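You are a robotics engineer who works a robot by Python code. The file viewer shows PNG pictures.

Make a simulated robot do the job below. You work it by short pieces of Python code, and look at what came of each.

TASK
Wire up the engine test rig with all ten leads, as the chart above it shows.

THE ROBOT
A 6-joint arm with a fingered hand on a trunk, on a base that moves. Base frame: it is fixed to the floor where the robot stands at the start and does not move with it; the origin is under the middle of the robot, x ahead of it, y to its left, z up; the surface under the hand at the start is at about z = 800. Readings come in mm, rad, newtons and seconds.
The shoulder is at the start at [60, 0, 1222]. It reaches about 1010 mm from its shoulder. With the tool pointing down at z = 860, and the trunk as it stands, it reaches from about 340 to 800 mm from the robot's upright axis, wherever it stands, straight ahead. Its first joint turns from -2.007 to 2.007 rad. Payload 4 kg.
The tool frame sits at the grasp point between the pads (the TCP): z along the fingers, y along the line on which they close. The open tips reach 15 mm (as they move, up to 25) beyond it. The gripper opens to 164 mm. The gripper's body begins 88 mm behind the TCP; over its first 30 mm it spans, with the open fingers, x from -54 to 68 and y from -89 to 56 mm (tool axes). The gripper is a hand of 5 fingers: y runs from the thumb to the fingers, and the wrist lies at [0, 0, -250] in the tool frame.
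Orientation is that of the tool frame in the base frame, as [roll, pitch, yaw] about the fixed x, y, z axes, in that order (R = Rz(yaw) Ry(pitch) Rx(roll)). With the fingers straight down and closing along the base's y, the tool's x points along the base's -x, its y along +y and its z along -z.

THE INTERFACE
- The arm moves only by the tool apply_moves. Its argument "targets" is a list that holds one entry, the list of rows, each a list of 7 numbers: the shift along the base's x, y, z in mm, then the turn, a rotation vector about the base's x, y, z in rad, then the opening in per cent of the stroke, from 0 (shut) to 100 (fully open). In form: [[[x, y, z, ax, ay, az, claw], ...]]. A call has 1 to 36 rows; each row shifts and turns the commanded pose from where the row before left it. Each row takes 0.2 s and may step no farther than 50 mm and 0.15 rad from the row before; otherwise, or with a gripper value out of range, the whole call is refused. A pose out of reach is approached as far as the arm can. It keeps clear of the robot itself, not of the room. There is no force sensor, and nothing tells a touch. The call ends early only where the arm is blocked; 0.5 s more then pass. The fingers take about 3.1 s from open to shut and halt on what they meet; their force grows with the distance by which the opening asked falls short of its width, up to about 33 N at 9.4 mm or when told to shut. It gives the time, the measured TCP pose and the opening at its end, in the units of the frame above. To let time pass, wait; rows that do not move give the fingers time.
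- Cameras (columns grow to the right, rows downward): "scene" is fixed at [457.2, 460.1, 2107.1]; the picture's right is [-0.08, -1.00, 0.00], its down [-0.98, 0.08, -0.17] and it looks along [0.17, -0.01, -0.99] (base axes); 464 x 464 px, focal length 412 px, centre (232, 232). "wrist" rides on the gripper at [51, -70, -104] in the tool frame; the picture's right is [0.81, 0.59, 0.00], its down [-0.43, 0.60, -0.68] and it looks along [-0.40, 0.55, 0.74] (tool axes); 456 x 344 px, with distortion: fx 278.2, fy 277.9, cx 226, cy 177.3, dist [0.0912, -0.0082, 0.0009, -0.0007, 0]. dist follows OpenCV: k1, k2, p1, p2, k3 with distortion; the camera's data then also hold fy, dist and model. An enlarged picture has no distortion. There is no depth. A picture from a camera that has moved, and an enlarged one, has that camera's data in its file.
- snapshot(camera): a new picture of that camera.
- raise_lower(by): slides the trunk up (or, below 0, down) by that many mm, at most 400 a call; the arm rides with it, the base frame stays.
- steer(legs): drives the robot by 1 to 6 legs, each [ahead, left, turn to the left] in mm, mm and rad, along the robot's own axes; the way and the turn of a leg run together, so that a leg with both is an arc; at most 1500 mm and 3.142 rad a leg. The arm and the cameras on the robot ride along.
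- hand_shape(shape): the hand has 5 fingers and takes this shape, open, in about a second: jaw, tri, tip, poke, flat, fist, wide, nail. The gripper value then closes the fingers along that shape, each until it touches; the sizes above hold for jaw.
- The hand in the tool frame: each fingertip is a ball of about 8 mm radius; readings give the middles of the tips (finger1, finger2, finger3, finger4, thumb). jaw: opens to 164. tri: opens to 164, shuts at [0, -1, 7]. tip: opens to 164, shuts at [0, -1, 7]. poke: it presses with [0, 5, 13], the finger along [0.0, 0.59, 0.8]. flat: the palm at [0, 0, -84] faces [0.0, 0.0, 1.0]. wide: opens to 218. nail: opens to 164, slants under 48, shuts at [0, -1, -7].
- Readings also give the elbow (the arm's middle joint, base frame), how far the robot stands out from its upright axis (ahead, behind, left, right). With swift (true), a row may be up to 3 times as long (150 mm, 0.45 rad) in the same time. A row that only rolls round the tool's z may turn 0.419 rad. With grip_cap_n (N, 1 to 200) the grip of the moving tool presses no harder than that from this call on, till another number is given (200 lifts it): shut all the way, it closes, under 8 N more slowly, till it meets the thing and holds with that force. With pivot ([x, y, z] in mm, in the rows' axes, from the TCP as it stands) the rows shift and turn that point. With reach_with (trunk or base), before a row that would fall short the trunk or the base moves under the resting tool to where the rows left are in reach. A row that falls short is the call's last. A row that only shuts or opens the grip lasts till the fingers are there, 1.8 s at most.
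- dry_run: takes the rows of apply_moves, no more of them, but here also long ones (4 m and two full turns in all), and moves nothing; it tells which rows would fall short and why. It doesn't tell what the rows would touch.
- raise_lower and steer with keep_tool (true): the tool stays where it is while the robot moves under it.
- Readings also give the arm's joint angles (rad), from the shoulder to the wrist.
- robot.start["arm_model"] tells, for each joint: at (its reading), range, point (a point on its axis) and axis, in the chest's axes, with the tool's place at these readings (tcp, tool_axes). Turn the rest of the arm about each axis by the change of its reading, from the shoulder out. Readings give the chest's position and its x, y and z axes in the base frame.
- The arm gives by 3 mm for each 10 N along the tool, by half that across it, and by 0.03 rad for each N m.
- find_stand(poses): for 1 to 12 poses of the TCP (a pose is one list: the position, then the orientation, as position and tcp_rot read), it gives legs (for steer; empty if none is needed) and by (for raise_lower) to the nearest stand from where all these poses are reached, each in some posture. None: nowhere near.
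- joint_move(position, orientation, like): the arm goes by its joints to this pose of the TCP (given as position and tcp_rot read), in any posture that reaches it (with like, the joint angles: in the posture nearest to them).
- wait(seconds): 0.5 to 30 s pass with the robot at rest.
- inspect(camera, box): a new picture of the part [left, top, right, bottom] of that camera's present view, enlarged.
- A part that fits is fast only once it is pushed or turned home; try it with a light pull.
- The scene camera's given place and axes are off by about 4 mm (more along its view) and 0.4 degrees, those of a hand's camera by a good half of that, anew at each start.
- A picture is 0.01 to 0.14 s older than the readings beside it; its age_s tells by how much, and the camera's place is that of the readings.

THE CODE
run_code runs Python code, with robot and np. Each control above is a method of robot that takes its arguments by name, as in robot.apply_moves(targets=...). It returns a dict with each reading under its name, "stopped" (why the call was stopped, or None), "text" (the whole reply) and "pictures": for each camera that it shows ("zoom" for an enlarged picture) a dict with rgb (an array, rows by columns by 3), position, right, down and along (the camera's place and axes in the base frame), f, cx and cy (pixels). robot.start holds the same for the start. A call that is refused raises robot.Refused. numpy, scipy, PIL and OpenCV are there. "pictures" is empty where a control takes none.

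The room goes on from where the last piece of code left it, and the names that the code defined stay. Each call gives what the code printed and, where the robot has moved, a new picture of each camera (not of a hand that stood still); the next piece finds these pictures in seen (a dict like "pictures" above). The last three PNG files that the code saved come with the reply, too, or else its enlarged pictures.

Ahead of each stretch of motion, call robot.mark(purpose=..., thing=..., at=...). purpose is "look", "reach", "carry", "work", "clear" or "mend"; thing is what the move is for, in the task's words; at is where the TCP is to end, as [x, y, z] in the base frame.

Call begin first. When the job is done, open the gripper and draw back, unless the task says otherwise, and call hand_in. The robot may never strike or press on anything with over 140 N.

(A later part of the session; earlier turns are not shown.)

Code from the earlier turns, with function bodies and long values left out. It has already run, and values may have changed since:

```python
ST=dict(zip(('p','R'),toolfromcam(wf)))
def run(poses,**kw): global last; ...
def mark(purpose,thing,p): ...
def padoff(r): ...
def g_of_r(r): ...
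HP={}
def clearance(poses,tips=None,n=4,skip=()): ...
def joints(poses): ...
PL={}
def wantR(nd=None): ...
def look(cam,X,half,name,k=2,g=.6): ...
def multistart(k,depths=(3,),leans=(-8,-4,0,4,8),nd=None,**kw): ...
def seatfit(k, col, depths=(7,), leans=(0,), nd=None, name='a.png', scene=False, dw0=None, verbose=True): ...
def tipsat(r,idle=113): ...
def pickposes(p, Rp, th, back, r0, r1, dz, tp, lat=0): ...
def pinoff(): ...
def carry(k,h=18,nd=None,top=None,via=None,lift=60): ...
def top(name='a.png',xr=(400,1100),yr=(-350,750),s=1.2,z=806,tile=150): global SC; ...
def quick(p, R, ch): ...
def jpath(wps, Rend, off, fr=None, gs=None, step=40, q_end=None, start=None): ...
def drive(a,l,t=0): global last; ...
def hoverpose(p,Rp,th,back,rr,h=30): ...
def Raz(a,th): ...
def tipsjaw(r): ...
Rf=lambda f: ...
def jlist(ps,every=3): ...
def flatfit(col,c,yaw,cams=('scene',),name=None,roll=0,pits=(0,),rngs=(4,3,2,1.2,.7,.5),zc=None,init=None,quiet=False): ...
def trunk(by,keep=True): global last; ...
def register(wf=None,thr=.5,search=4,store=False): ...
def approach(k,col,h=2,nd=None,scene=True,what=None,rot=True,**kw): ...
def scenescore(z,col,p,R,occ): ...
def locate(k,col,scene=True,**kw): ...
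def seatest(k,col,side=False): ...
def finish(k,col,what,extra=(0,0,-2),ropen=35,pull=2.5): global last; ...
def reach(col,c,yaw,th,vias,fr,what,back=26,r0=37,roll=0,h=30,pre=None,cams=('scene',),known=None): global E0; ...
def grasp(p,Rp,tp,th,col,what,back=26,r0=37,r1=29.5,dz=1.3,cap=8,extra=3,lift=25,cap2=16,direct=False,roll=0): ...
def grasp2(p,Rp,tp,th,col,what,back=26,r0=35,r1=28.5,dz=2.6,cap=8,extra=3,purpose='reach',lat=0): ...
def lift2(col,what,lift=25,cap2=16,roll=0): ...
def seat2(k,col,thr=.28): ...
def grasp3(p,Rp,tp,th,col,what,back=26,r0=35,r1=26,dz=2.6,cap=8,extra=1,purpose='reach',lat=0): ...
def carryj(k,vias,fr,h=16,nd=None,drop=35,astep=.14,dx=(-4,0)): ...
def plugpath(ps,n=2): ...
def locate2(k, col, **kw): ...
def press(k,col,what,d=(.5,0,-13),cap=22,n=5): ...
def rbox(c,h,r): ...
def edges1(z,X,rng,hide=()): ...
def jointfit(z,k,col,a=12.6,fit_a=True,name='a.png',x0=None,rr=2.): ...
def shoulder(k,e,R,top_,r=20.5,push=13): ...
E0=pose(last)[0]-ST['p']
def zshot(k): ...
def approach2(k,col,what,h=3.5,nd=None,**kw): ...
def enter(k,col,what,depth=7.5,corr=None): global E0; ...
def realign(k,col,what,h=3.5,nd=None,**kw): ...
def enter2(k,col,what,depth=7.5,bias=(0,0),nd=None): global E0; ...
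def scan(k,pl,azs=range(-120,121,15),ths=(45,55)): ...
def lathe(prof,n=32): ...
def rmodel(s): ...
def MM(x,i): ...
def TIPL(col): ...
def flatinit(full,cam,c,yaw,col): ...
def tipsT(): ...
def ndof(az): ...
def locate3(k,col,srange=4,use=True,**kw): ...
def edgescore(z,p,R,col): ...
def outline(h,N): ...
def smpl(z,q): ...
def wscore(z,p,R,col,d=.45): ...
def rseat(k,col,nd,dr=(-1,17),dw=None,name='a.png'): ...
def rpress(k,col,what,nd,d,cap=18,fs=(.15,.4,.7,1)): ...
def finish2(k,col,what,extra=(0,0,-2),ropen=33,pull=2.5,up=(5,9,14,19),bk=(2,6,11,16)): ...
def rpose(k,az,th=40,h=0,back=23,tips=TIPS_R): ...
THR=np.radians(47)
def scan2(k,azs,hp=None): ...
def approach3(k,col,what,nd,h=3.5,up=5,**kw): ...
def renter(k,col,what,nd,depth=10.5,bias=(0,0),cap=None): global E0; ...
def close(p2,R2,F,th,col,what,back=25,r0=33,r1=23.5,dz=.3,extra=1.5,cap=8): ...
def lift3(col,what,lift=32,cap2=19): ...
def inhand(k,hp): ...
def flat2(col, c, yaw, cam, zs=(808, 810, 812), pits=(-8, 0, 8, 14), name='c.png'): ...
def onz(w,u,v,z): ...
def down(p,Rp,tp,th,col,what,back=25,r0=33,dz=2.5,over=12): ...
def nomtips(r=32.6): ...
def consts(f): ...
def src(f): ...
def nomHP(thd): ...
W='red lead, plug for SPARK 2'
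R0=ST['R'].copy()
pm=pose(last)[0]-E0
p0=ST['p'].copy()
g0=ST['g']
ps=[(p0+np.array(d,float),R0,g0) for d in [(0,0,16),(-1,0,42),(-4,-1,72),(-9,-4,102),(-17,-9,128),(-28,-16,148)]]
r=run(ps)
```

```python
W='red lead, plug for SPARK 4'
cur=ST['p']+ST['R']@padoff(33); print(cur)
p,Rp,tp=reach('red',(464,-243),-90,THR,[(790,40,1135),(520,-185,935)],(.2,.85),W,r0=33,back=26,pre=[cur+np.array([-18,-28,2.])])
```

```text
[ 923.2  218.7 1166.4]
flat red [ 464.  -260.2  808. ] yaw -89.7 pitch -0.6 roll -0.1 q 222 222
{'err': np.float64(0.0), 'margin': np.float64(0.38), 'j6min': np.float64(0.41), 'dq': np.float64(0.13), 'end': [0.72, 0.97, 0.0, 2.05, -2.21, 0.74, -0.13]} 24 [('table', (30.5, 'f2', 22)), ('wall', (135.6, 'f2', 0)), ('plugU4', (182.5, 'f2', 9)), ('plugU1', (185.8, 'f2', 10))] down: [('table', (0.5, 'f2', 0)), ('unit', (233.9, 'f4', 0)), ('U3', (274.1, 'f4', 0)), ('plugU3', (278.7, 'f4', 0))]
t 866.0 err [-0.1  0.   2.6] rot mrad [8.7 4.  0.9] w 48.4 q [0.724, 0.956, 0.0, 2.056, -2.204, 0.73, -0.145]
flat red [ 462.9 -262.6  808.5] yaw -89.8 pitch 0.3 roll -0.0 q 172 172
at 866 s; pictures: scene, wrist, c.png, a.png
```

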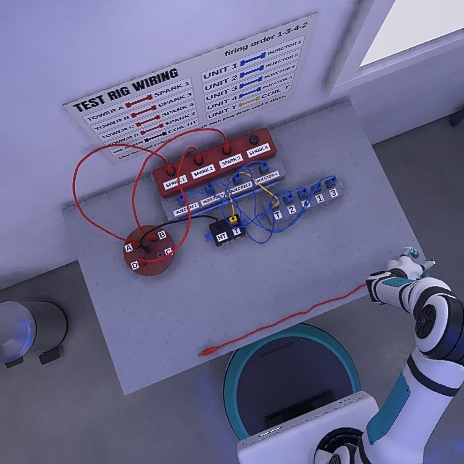

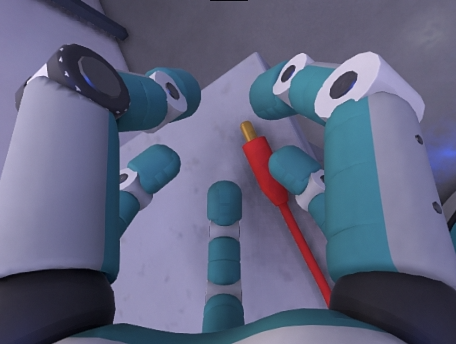

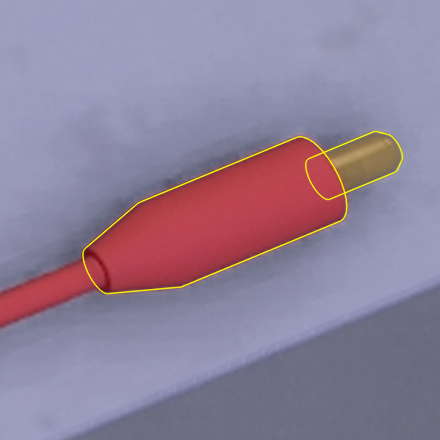

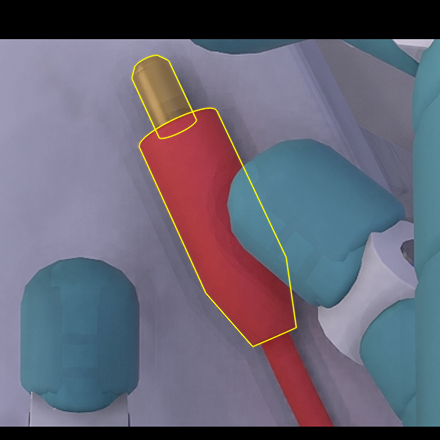

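```python
look('scene',np.array([810,480,900.]),85,'a.png')
look('scene',np.array([960,240,930.]),130,'b.png')
look('scene',np.array([800,235,880.]),70,'c.png')
```

```text
at 866 s; pictures: a.png, b.png, c.png
```

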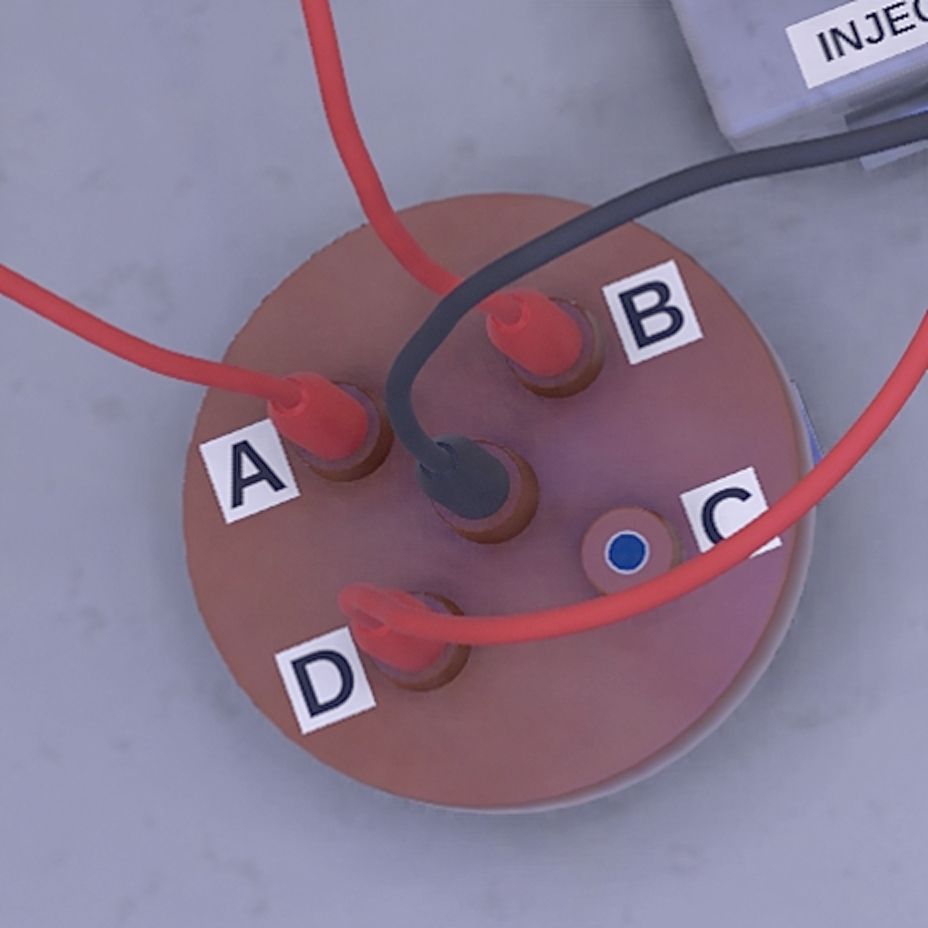

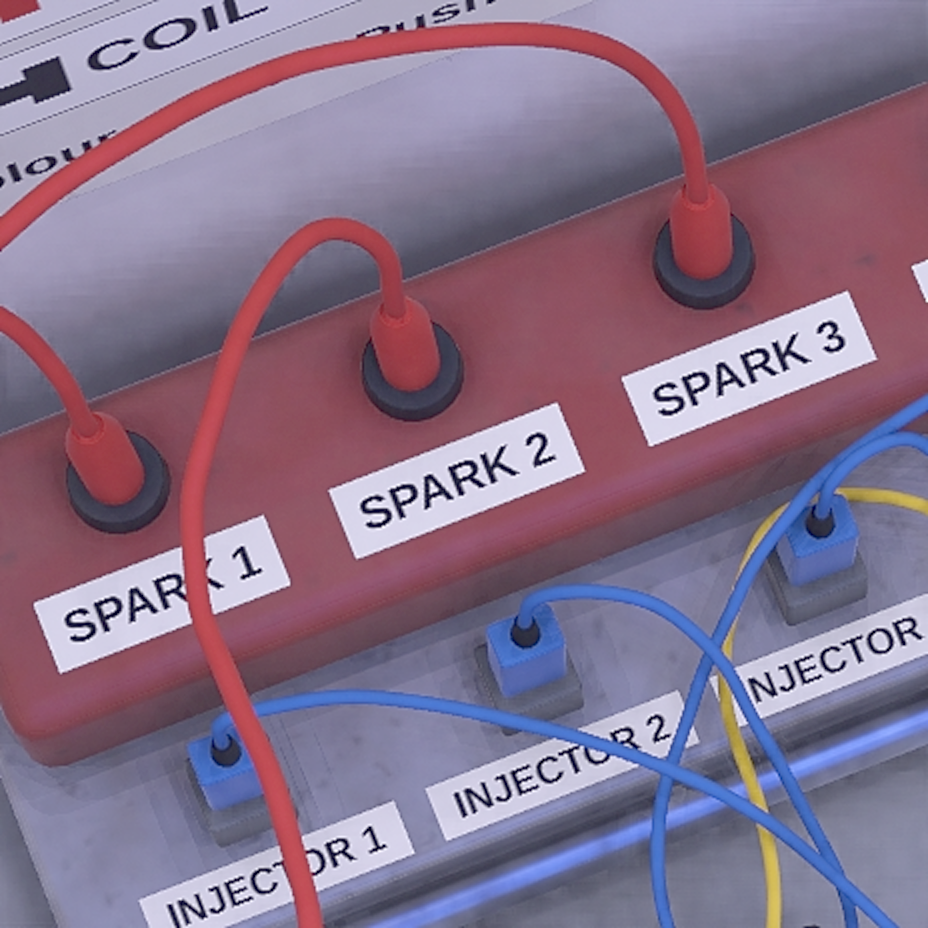

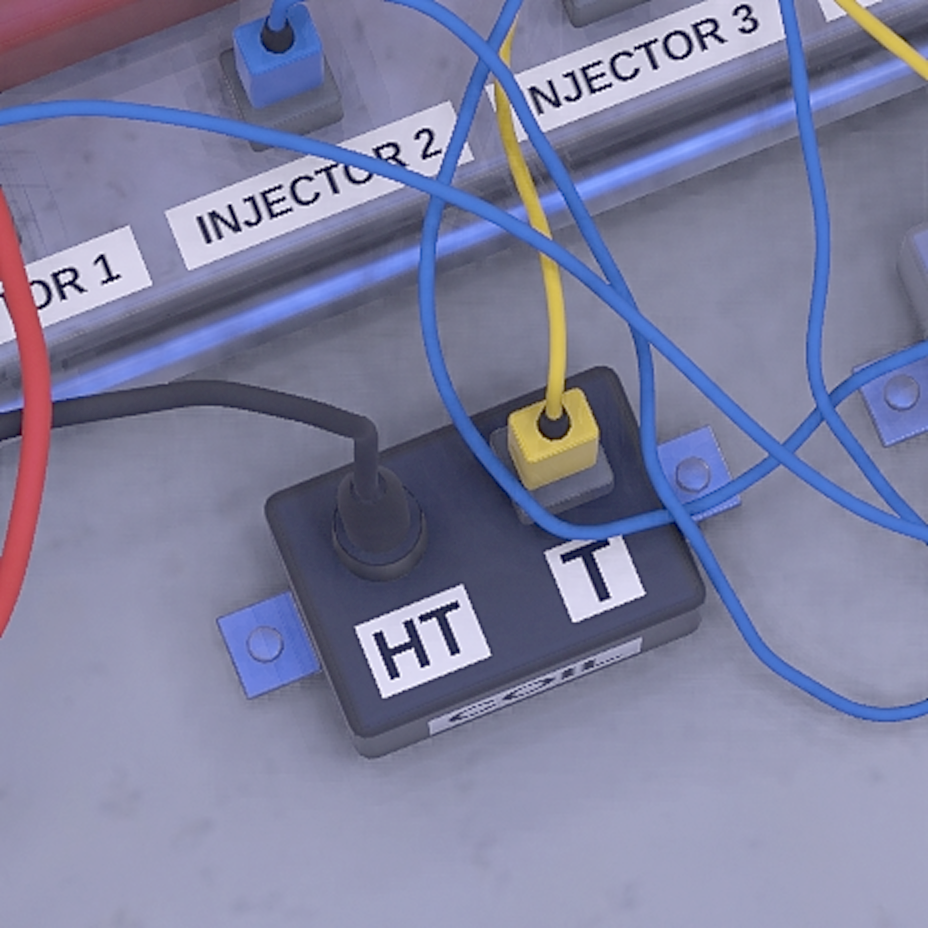

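```python
p2,R2,F=down(p,Rp,tp,THR,'red',W,back=26,dz=2.2)
```

```text
{'err': np.float64(0.0), 'margin': np.float64(0.52), 'j6min': np.float64(0.75), 'dq': np.float64(0.03), 'end': [0.72, 1.05, 0.0, 2.0, -2.24, 0.76, -0.1]} [('table', (1.4, 'f2', 4)), ('unit', (235.0, 'f4', 4))]
t 867.5 err [0.8 1.2 0.3] rot mrad [8.7 4.  1.9] w 48.4 q [0.724, 1.038, 0.0, 2.007, -2.234, 0.75, -0.106]
flat red [ 463.  -261.6  807.3] yaw -89.8 pitch 0.5 roll 0.0 q 207 208
tips in plug frame [-26.9 -19.3   3.2] [-25.8  19.3   3.3] tips z [810.7 810.8]
at 867 s; pictures: scene, wrist, b.png
```

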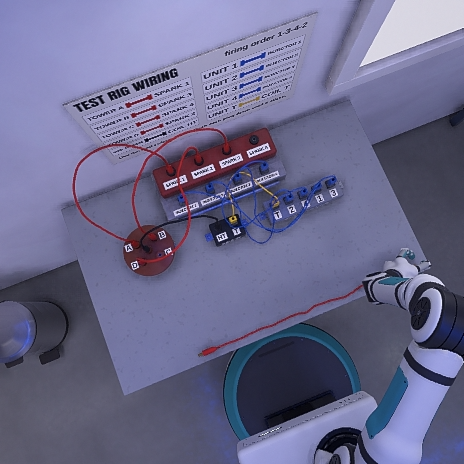

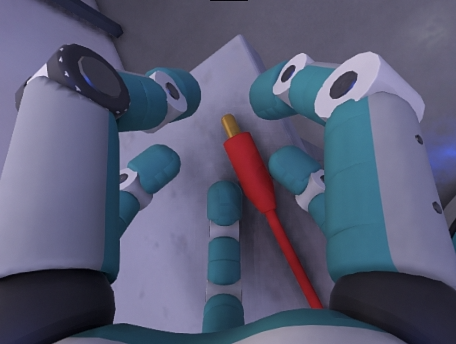

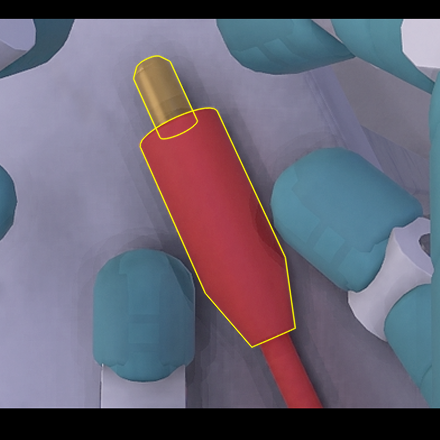

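```python
ok=close(p2,R2,(F+2*nomtips())/3,THR,'red',W,back=26,dz=0.9)
if ok:
    lift3('red',W,cap2=19)
    print(HP)
    scan2('S4',(-25,15,25,35,45,60))
```

```text
correction [-0.1 -0.8 -2.2]
t 878.7 err [0.1 0.9 1.9] rot mrad [8.7 4.  1.9] w 35.8 q [0.717, 1.063, 0.0, 2.0, -2.239, 0.761, -0.089]
fingertips [[13.8, -5.2, 0.8], [13.2, 13.4, 4.2], [-13.8, 13.2, 3.3], [-14.7, -3.7, 0.8], [-1.2, -19.0, 3.5]]
squeeze on: True
t 880.2 err [ 0.1 -0.4  1.2] rot mrad [8.7 4.  1.9] w 33.2 q [0.716, 0.969, 0.0, 2.054, -2.206, 0.737, -0.134]
fingertips [[10.7, -4.3, -1.0], [13.2, 7.4, 2.4], [-12.9, 9.4, 1.7], [-10.7, -4.1, 0.4], [-0.6, -12.0, -1.7]]
theta 45.1 yaw 0.2 roll -0.0 q 87/87 tips [-24.5 -13.1   2.2] [-26.5  13.    1.3] [-13.8   0.7  18.9] dw [-0.  0.  0.] []
[ 464.  -264.2  850.4]
{'p': array([ 0.1, -8.4, 21.4]), 'R': array([[ 0. , -1. , -0. ],
       [-0.7, -0. , -0.7],
       [ 0.7,  0. , -0.7]]), 'col': 'red'}
S4 -25 [0.08, 1.19, 1.1, -1.23, 0.26, 1.47] 1.07 [('cover', (7.9, 'f5', 0)), ('plugS3', (13.2, 'f1', 0)), ('plugI4', (17.5, 'f5', 0))] open [('cover', (17.2, 'f5', 0))]
S4 15 [0.27, 1.23, 1.03, 1.16, 0.4, -1.53] 1.00 [('plugI4', (7.4, 'f5', 0)), ('cover', (7.9, 'f5', 0)), ('I4', (35.1, 'f5', 0))] open [('plugI4', (14.2, 'f5', 0))]
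S4 25 [0.3, 1.3, 0.9, 1.05, 0.58, -1.56] 0.83 [('cover', (7.9, 'f5', 0)), ('plugI4', (17.8, 'f5', 0)), ('wall', (37.0, 'f3', 0))] open [('cover', (17.2, 'f5', 0))]
S4 35 [0.33, 1.41, 0.68, 0.95, 0.79, -1.56] 0.63 [('cover', (7.3, 'f5', 0)), ('plugI4', (23.5, 'f1', 0)), ('wall', (31.4, 'f3', 0))] open [('cover', (17.2, 'f5', 0))]
S4 45 [0.35, 1.65, 0.21, -2.32, -1.05, 1.65] 0.17 [('cover', (7.3, 'f5', 0)), ('plugI4', (19.9, 'f1', 0)), ('wall', (26.3, 'f3', 0))] open [('cover', (17.2, 'f5', 0))]
S4 60 [0.36, 1.65, 0.21, -2.31, -1.14, 1.46] 0.17 [('cover', (8.0, 'f5', 0)), ('wall', (19.8, 'f3', 0)), ('plugI4', (23.2, 'f1', 0))] open [('cover', (17.2, 'f5', 0))]
at 880 s; pictures: scene, wrist, a.png
```

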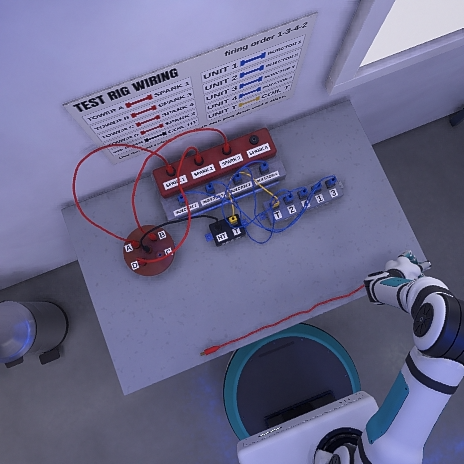

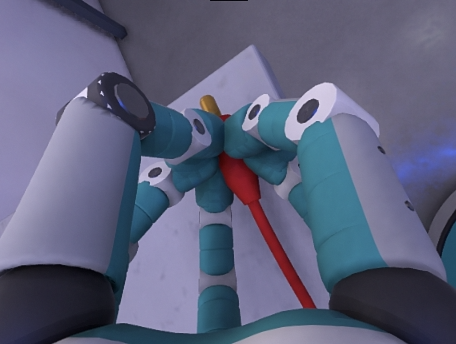

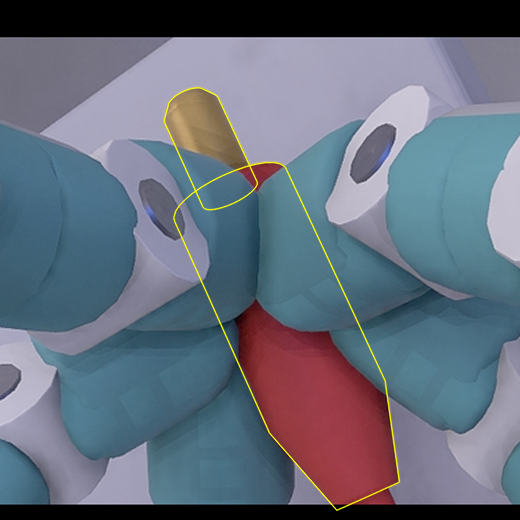

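```python
ND=ndof(24)
ps,J=carryj('S4',[(545,-185,935),(705,-80,1075),(915,20,1105)],(.13,.52,.92),h=18,nd=ND,dx=(-16,-7),drop=34)
jlist(ps,3)
for p_,R_,g_ in ps[::2]: print(np.round(p_+R_@pinoff()),'axis',np.round(R_@HP['R'][:,0],2).tolist(),'y',np.round(R_[:,1],2).tolist(),'cam',np.round(p_+R_@np.array([51,-70,-104.])),'wrist',np.round(p_-250*R_[:,2]))
```

```text
{'err': np.float64(0.0), 'margin': np.float64(0.49), 'j6min': np.float64(0.58), 'dq': np.float64(0.23), 'end': [0.3, 1.22, 0.0, 0.96, 1.03, 0.58, -1.52]} 23 [('plugI4', (36.0, 'f5', 21)), ('wall', (37.6, 'f3', 21)), ('S4', (38.4, 'f5', 21)), ('cover', (40.8, 'f5', 21))] seated: [('S4', (8.4, 'f5', 0)), ('cover', (9.9, 'f5', 0)), ('plugI4', (17.6, 'f5', 0)), ('wall', (37.6, 'f3', 0))]
0 [0.68, 0.95, 2.06, -2.16, 0.75, -0.14] 0.0
3 [0.48, 0.77, 2.07, -1.77, 0.72, -0.31] 0.0
6 [0.4, 0.6, 1.94, -1.1, 0.61, -0.64] 0.0
9 [0.36, 0.54, 1.77, -0.54, 0.65, -0.84] 0.0
12 [0.37, 0.61, 1.58, 0.01, 0.62, -1.09] 0.0
15 [0.37, 0.73, 1.41, 0.57, 0.59, -1.32] 0.0
18 [0.33, 0.97, 1.21, 0.95, 0.58, -1.5] 0.0
21 [0.3, 1.19, 0.99, 1.04, 0.58, -1.52] 0.0
[ 475. -232.  863.] axis [-0.01, -1.0, 0.04] y [0.01, 0.68, -0.73] cam [ 423. -207.  992.] wrist [ 475.  -53. 1040.]
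[ 523. -199.  913.] axis [-0.05, -1.0, 0.04] y [0.07, 0.67, -0.74] cam [ 467. -172. 1039.] wrist [ 522.  -19. 1089.]
[ 573. -166.  960.] axis [-0.15, -0.99, -0.05] y [0.2, 0.72, -0.67] cam [ 507. -143. 1083.] wrist [ 571.   -0. 1150.]
[ 625. -132. 1005.] axis [-0.27, -0.94, -0.22] y [0.4, 0.76, -0.51] cam [ 544. -116. 1120.] wrist [ 616.    4. 1217.]
[ 677.  -99. 1050.] axis [-0.36, -0.84, -0.41] y [0.58, 0.75, -0.32] cam [ 582.  -86. 1154.] wrist [ 653.    6. 1278.]
[ 732.  -67. 1079.] axis [-0.37, -0.71, -0.6] y [0.69, 0.72, -0.1] cam [ 624.  -60. 1170.] wrist [ 683.    0. 1317.]
[ 793.  -38. 1088.] axis [-0.31, -0.54, -0.78] y [0.74, 0.66, 0.16] cam [ 672.  -40. 1161.] wrist [ 710.  -15. 1325.]
[ 853.  -10. 1096.] axis [-0.21, -0.35, -0.91] y [0.74, 0.55, 0.4] cam [ 722.  -15. 1149.] wrist [ 734.  -26. 1318.]
[ 912.   19. 1099.] axis [-0.07, -0.14, -0.99] y [0.69, 0.39, 0.61] cam [ 774.   14. 1129.] wrist [ 758.  -31. 1292.]
[ 956.   41. 1047.] axis [-0.03, -0.05, -1.0] y [0.66, 0.33, 0.67] cam [ 817.   35. 1071.] wrist [ 793.  -24. 1228.]
[988.  58. 998.] axis [0.0, -0.0, -1.0] y [0.65, 0.29, 0.71] cam [ 848.   51. 1018.] wrist [ 820.  -17. 1171.]
[999.  62. 975.] axis [0.0, -0.0, -1.0] y [0.65, 0.29, 0.71] cam [859.  56. 995.] wrist [ 830.  -12. 1148.]
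at 880 s; pictures: none, as the robot has not moved
```

```python
assert J['margin']>.1
mark('carry',W,ps[-1][0]); run(ps,grip_cap_n=20)
PL['dw']=np.zeros(3); locate3('S4','red',ths=(-4,3,10))
top('c.png',(400,1120),(-200,620),1.3,850)
```

```text
t 886.1 err [ 0.2 -0.2  1.3] rot mrad [2.9 1.2 3.1] w 27.7 q [0.305, 1.21, 0.0, 0.967, 1.038, 0.585, -1.525]
reg ['S4'] [ 0.2 -0.6  0.3] own rim [ 0.2 -0.6  0.3] 0.51
scene s 0.5 [-0.5, -0.2, 0.2, 0.7, 1.3, 2.1, 3.3, 4.5, 5.1, 5.4, 5.1, 4.4, 3.4, 2.6, 1.8, 1.2, 1.0] sd [0.87, 0.05, -0.5]
theta 54.3 yaw -2.5 roll 0.0 q 79/80 tips [-26.9 -14.1   3.6] [-25.2  14.    1.9] [-17.2   0.7  18.5] dw [ 0.6 -0.6  0. ] []
  tip-sock [ 8.2  1.1 18.1] lean [9.5 1.5] twist 24.1 pin-sock [-1.1 -1.  58.2]
at 891 s; pictures: scene, wrist, a.png, b.png, c.png
```

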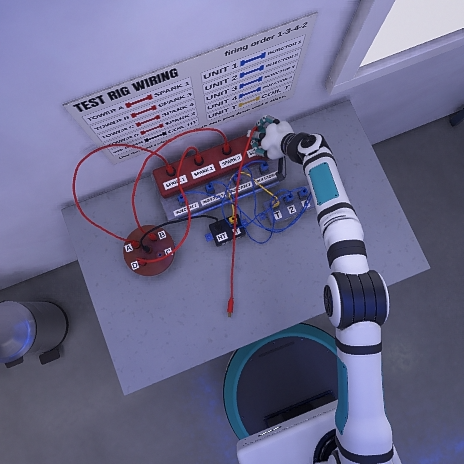

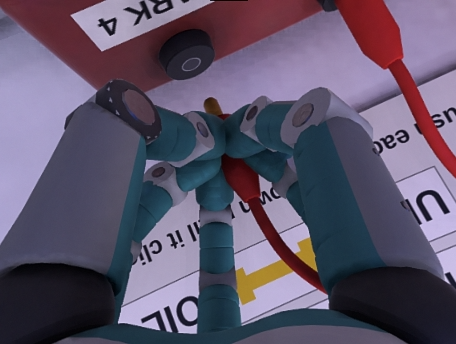

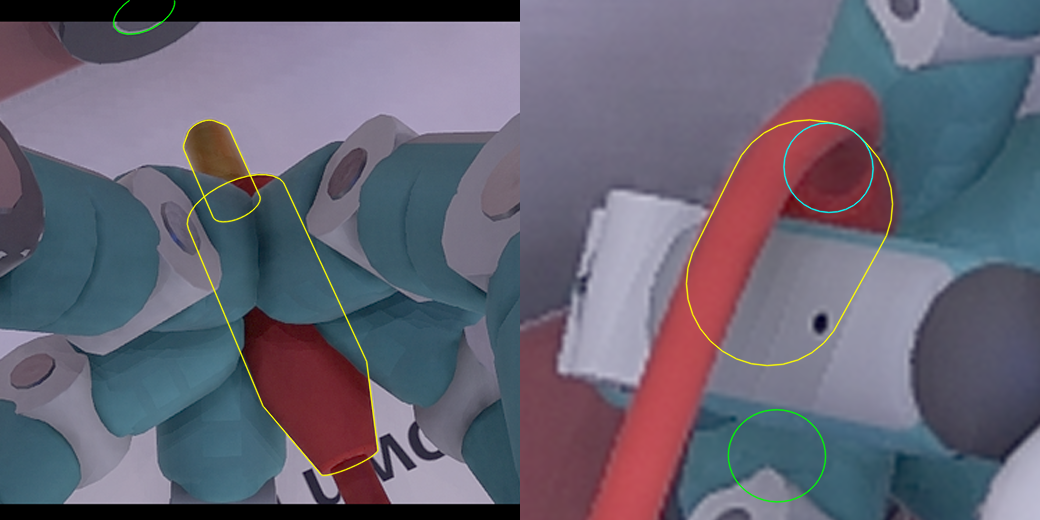

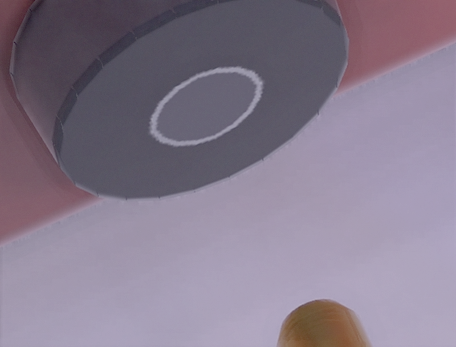

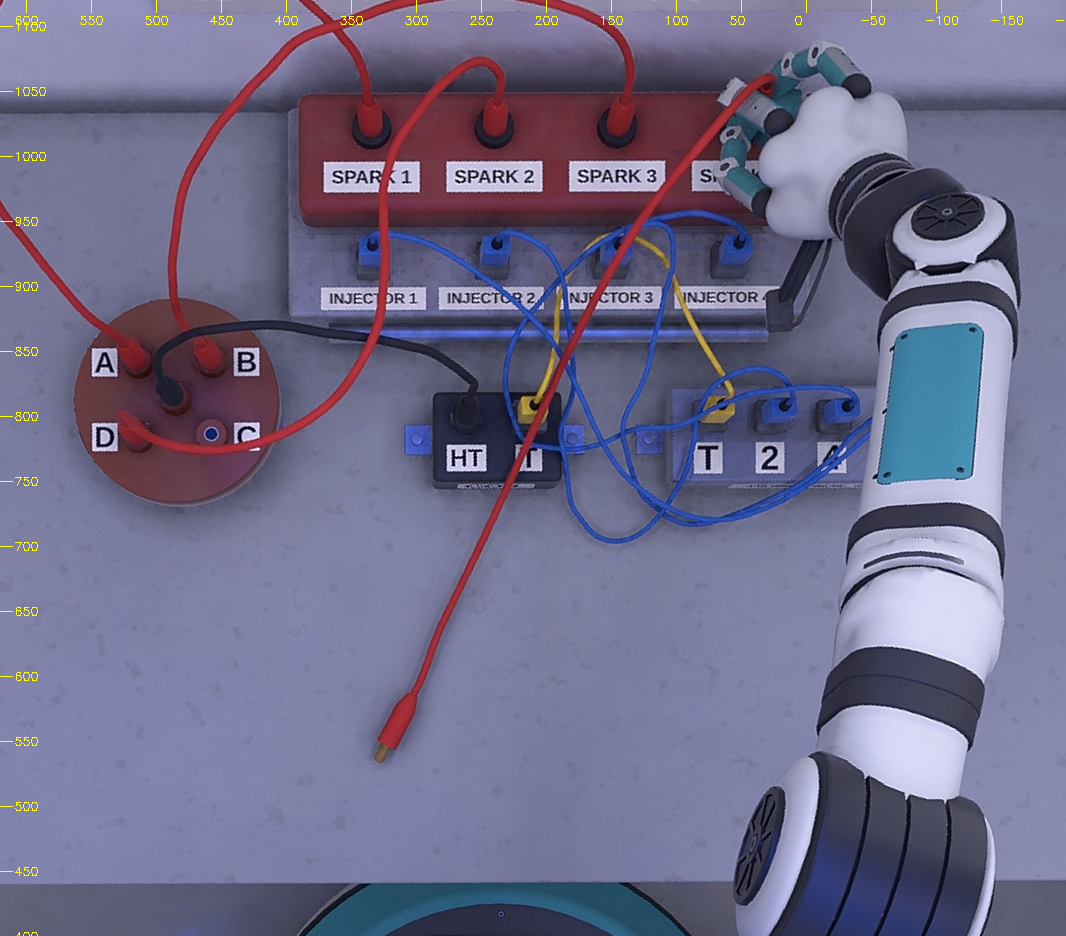

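```python
approach3('S4','red',W,ND,ths=(0,4))
```

```text
{'err': np.float64(0.0), 'margin': np.float64(0.7), 'j6min': np.float64(0.59), 'dq': np.float64(0.16), 'end': [0.28, 1.29, 0.0, 0.77, 0.67, 0.71, -1.13]} [('S4', (27.4, 'f5', 4)), ('wall', (32.0, 'f3', 2)), ('cover', (34.9, 'f5', 4)), ('plugI4', (34.9, 'f5', 4))]
t 892.2 err [-0.7 -0.4  0.9] rot mrad [ 4.8 -3.3  1. ] w 27.7 q [0.286, 1.286, 0.0, 0.784, 0.677, 0.712, -1.143]
fingertips [[10.0, -3.9, 0.9], [14.8, 6.6, 1.5], [-13.3, 7.7, 2.9], [-10.7, -2.1, 1.5], [-0.4, -10.8, 0.2]]
reg ['S4'] [-0.6  0.4 -1. ] own rim [-0.7  0.4 -1. ] 0.45
scene s 2.0 [0.1, 0.0, 0.1, 0.3, 0.4, 0.5, 0.6, 0.5, 0.6, 0.7, 1.0, 1.5, 2.1, 2.0, 1.9, 1.8, 1.6] sd [0.83, 0.05, -0.55]
theta 54.7 yaw -2.5 roll 0.0 q 81/81 tips [-26.9 -14.1   3.6] [-25.2  14.    1.9] [-17.2   0.7  18.5] dw [ 1.1  0.5 -2.1] []
  tip-sock [-0.6  0.5  3.5] lean [0.5 0.1] twist 23.8 pin-sock [-3.5 -0.6 44.5]
at 894 s; pictures: scene, wrist, a.png, b.png
```

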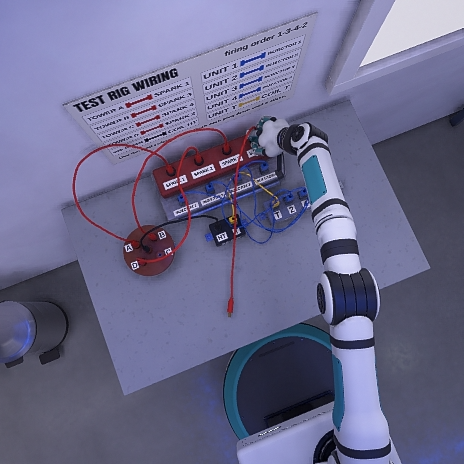

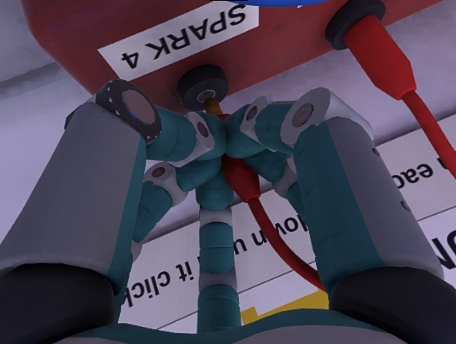

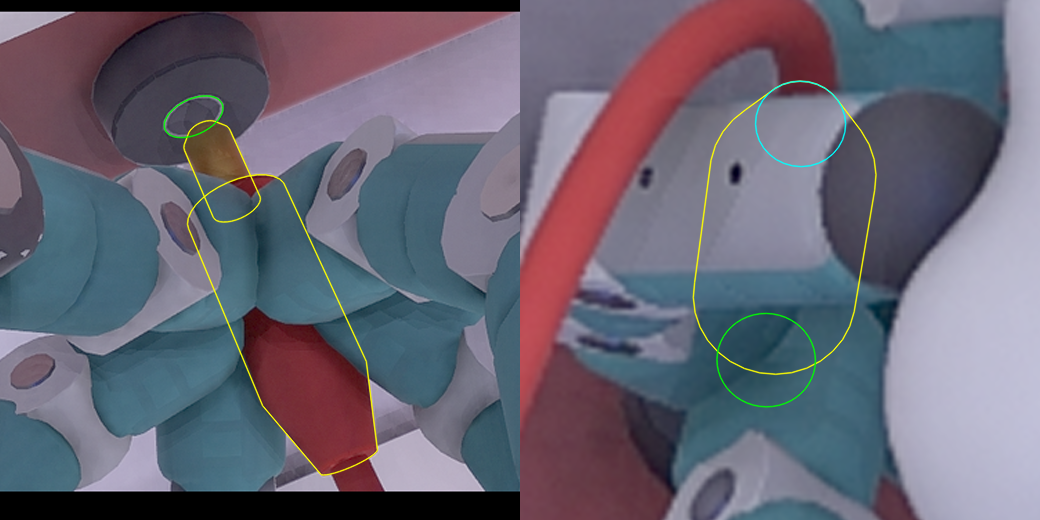

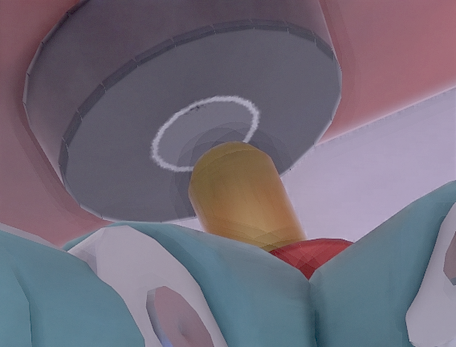

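```python
PL['dw']=np.zeros(3); locate3('S4','red',use=1.1,ths=(0,))
HPk=dict(HP); renter('S4','red',W,ND); inhand('S4',HPk)
```

```text
reg ['S4'] [-0.6  0.4 -1. ] own rim [-0.7  0.4 -1. ] 0.45
scene s 2.0 [0.1, -0.0, 0.2, 0.4, 0.5, 0.6, 0.6, 0.6, 0.7, 0.8, 1.1, 1.9, 2.2, 2.0, 1.9, 1.7, 1.4] sd [0.83, 0.05, -0.55]
theta 54.8 yaw -2.6 roll 0.0 q 79/82 tips [-26.9 -14.    3.5] [-25.1  14.    1.8] [-17.3   0.8  18.4] dw [ 0.3  0.5 -1.6] []
  tip-sock [-1.3  0.4  4. ] lean [0.7 0.1] twist 23.8 pin-sock [-4.2 -0.7 45. ]
t 899.8 err [ 0.9 -0.5  5.1] rot mrad [ 9.1 -7.   5. ] w 27.6 q [0.288, 1.335, 0.0, 0.717, 0.665, 0.737, -1.133]
fingertips [[10.0, -3.9, 0.9], [14.8, 6.6, 1.5], [-13.3, 7.7, 2.9], [-10.7, -2.1, 1.5], [-0.4, -10.8, 0.2]]
gives [ 1.6 -0.1  4.2]
depth 10.9 of 15; top leans X 0.3 Y 0.4; mouth off [0.2 0. ] score w 15.1 s 2.1 tips [-27.1 -14.2   3.9] [-25.1  13.8   2. ] [-17.2   0.6  18.7]
by grip: tip-sock [  0.1   0.5 -10.7] top leans [-0.2 -0.3]
at 902 s; pictures: scene, wrist, a.png, b.png
```

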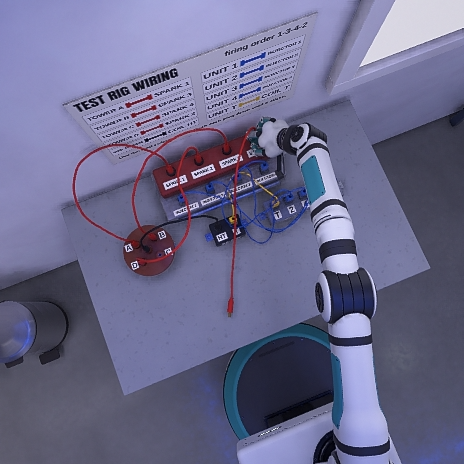

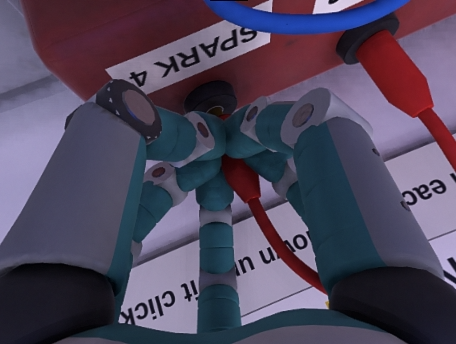

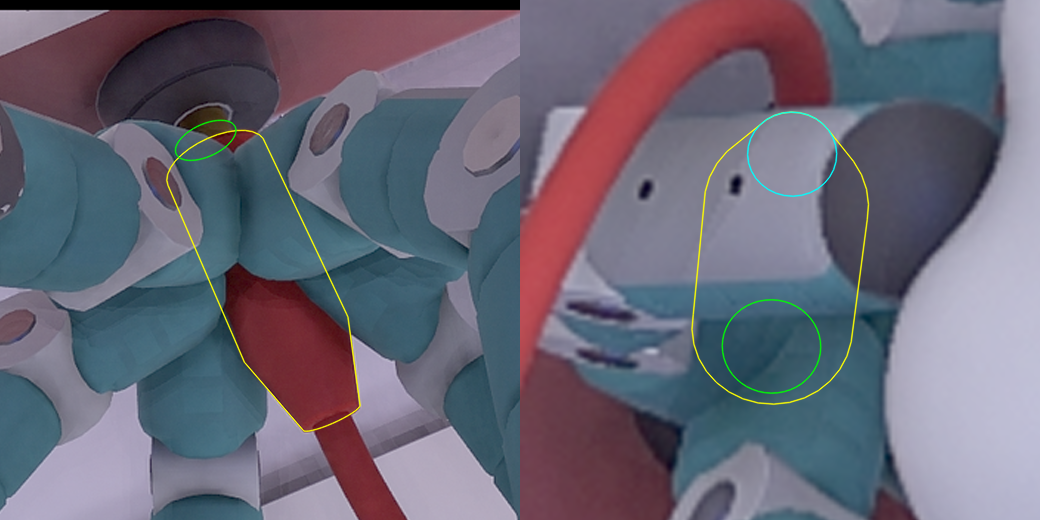

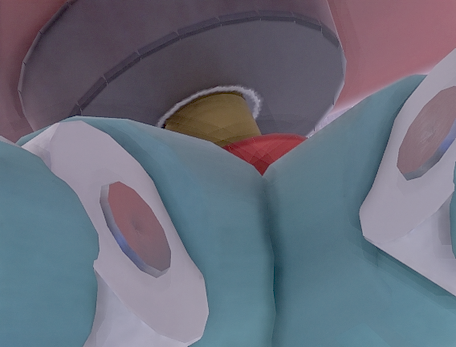

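```python
rpress('S4','red',W,ND,(0,0,-13.5),cap=22,fs=(.12,.35,.6,.82,1)); inhand('S4',HPk)
src(finish2)
```

```text
t 903.9 err [-0.6  0.7  8.8] rot mrad [ 11.2 -11.5   5.8] w 27.1 q [0.288, 1.367, 0.0, 0.684, 0.668, 0.738, -1.134]
fingertips [[10.2, -4.0, 0.1], [14.8, 6.6, 1.5], [-13.3, 7.7, 2.9], [-9.5, -2.8, 0.1], [0.1, -9.6, 0.0]]
gives [0.1 1.1 7.9]
depth 16.7 of 15; top leans X 0.4 Y -1.1; mouth off [ 0.5 -0.2] score w 15.7 s 2.1 tips [-26.2 -13.9   3.8] [-24.9  14.2   2. ] [-17.6   0.6  17.8]
by grip: tip-sock [  0.9  -0.6 -17.1] top leans [-0.5 -0.4]
2 ST 'p' [] .copy call0 =p0 ST 'R' [] =R unit R None None build_slice 2 T2 [] L0 (1, 1, 0) list_extend * call1 unary_negative =b
3 extra pop_jump_if_none mark 'work' what, p0 extra + call3 run p0 np .array extra call1 0.6 * + R 0 T3 p0, extra + R 0 T3 L2 call1 print 'gives' pose last call1 0 [] ST 'p' [] - E0 - call2
4 pose last call1 0 [] ST 'p' [] - E0 - =e ST 'p' [] e L0 (0.7, 0.7, 1) list_extend * + =p0
5 ST 'p' [] p0 + 2 / R 0 T3 p0, R 0 T3 p0 0 0 pull L3 + R 0 T3 p0 0 0 pull 1.5 + L3 + b 0.5 * + R 0 T3 L4 =ps
6 mark 'work' 'light pull on ' what + ps -1 [] 0 [] call3 run ps 7 ('grip_cap_n',) callkw2 print 'pull gives' pose last call1 0 [] ST 'p' [] - E0 - call2
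7 zip up, bk ropen 7 - ropen 4 - ropen 1 - ropen T4 call3 get_iter u c r_ swap L0 swap get_iter for_iter unpack_sequence =u, c =r_, p0 0 0 u L3 + b, c * + R g_of_r r_ call1 T3 list_append jump_backward end_for =ps =c =u =r_ swap =r_ =c =u reraise
8 ps None 1 binary_slice ps 0 [] 0 [] ps 1 [] 0 [] + 2 / R, ps 1 [] 2 [] T3 L1 + ps 1 None binary_slice + =ps
9 mark 'clear' what, ps -1 [] 0 [] call3 run ps call1 col PLUGGED k =
10 look 'wrist' SK k [] L0 (0, 0, 5) list_extend + 20 'b.png' 1 0.5 call6 None
None swap
at 906 s; pictures: scene, wrist, a.png
```

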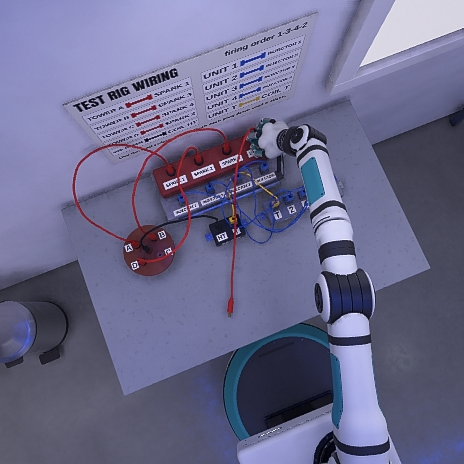

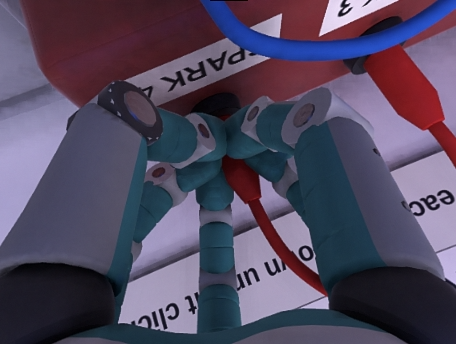

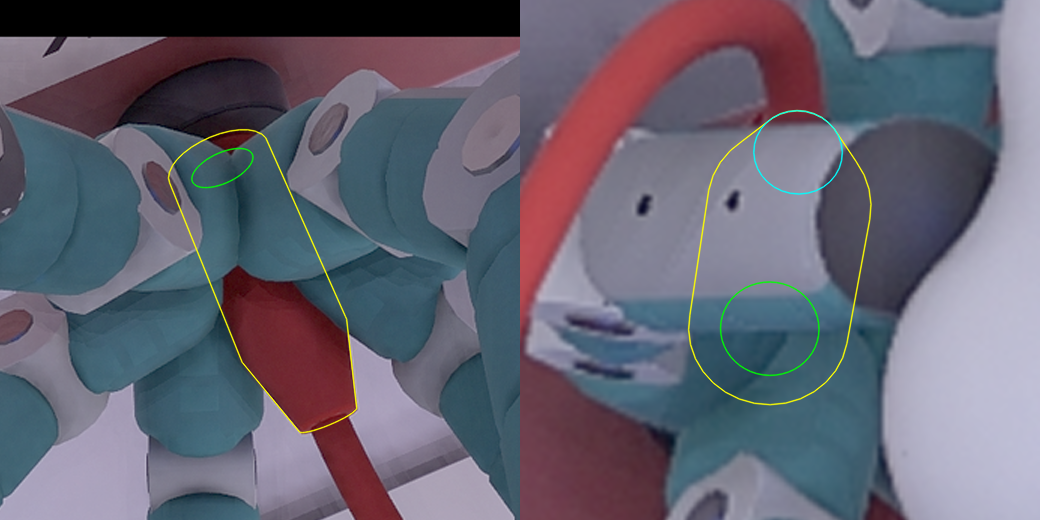

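```python
finish2('S4','red',W,extra=(0,0,-1.5),ropen=31,up=(6,10,14,18),bk=(3,8,14,21))
rseat('S4','red',ND,dr=(10,18))
top('c.png',(400,1120),(-200,620),1.3,850)
```

```text
t 906.9 err [-0.6  0.7 10.2] rot mrad [  9.8 -13.2   7.7] w 27.1 q [0.288, 1.367, 0.0, 0.684, 0.67, 0.738, -1.136]
gives [0.1 1.1 9.3]
t 908.2 err [-1.3 -1.7 -0.4] rot mrad [ 6.7 -1.5  4.3] w 26.0 q [0.288, 1.34, 0.0, 0.719, 0.667, 0.733, -1.136]
pull gives [-0.6 -1.3 -1.3]
t 909.7 err [-0.7 -0.   1.9] rot mrad [ 7.4 -5.6  3.1] w 45.5 q [0.307, 1.241, 0.0, 0.871, 0.714, 0.702, -1.208]
depth 17.7 of 15; top leans X -0.6 Y 0.4; mouth off [-0.2  0.9] score w 37.0 s 0.8 tips [-53.  -17.4   6.9] [-49.8  19.3   7.1] [-19.3  -0.7  52.5]
at 910 s; pictures: scene, wrist, b.png, a.png, c.png
```

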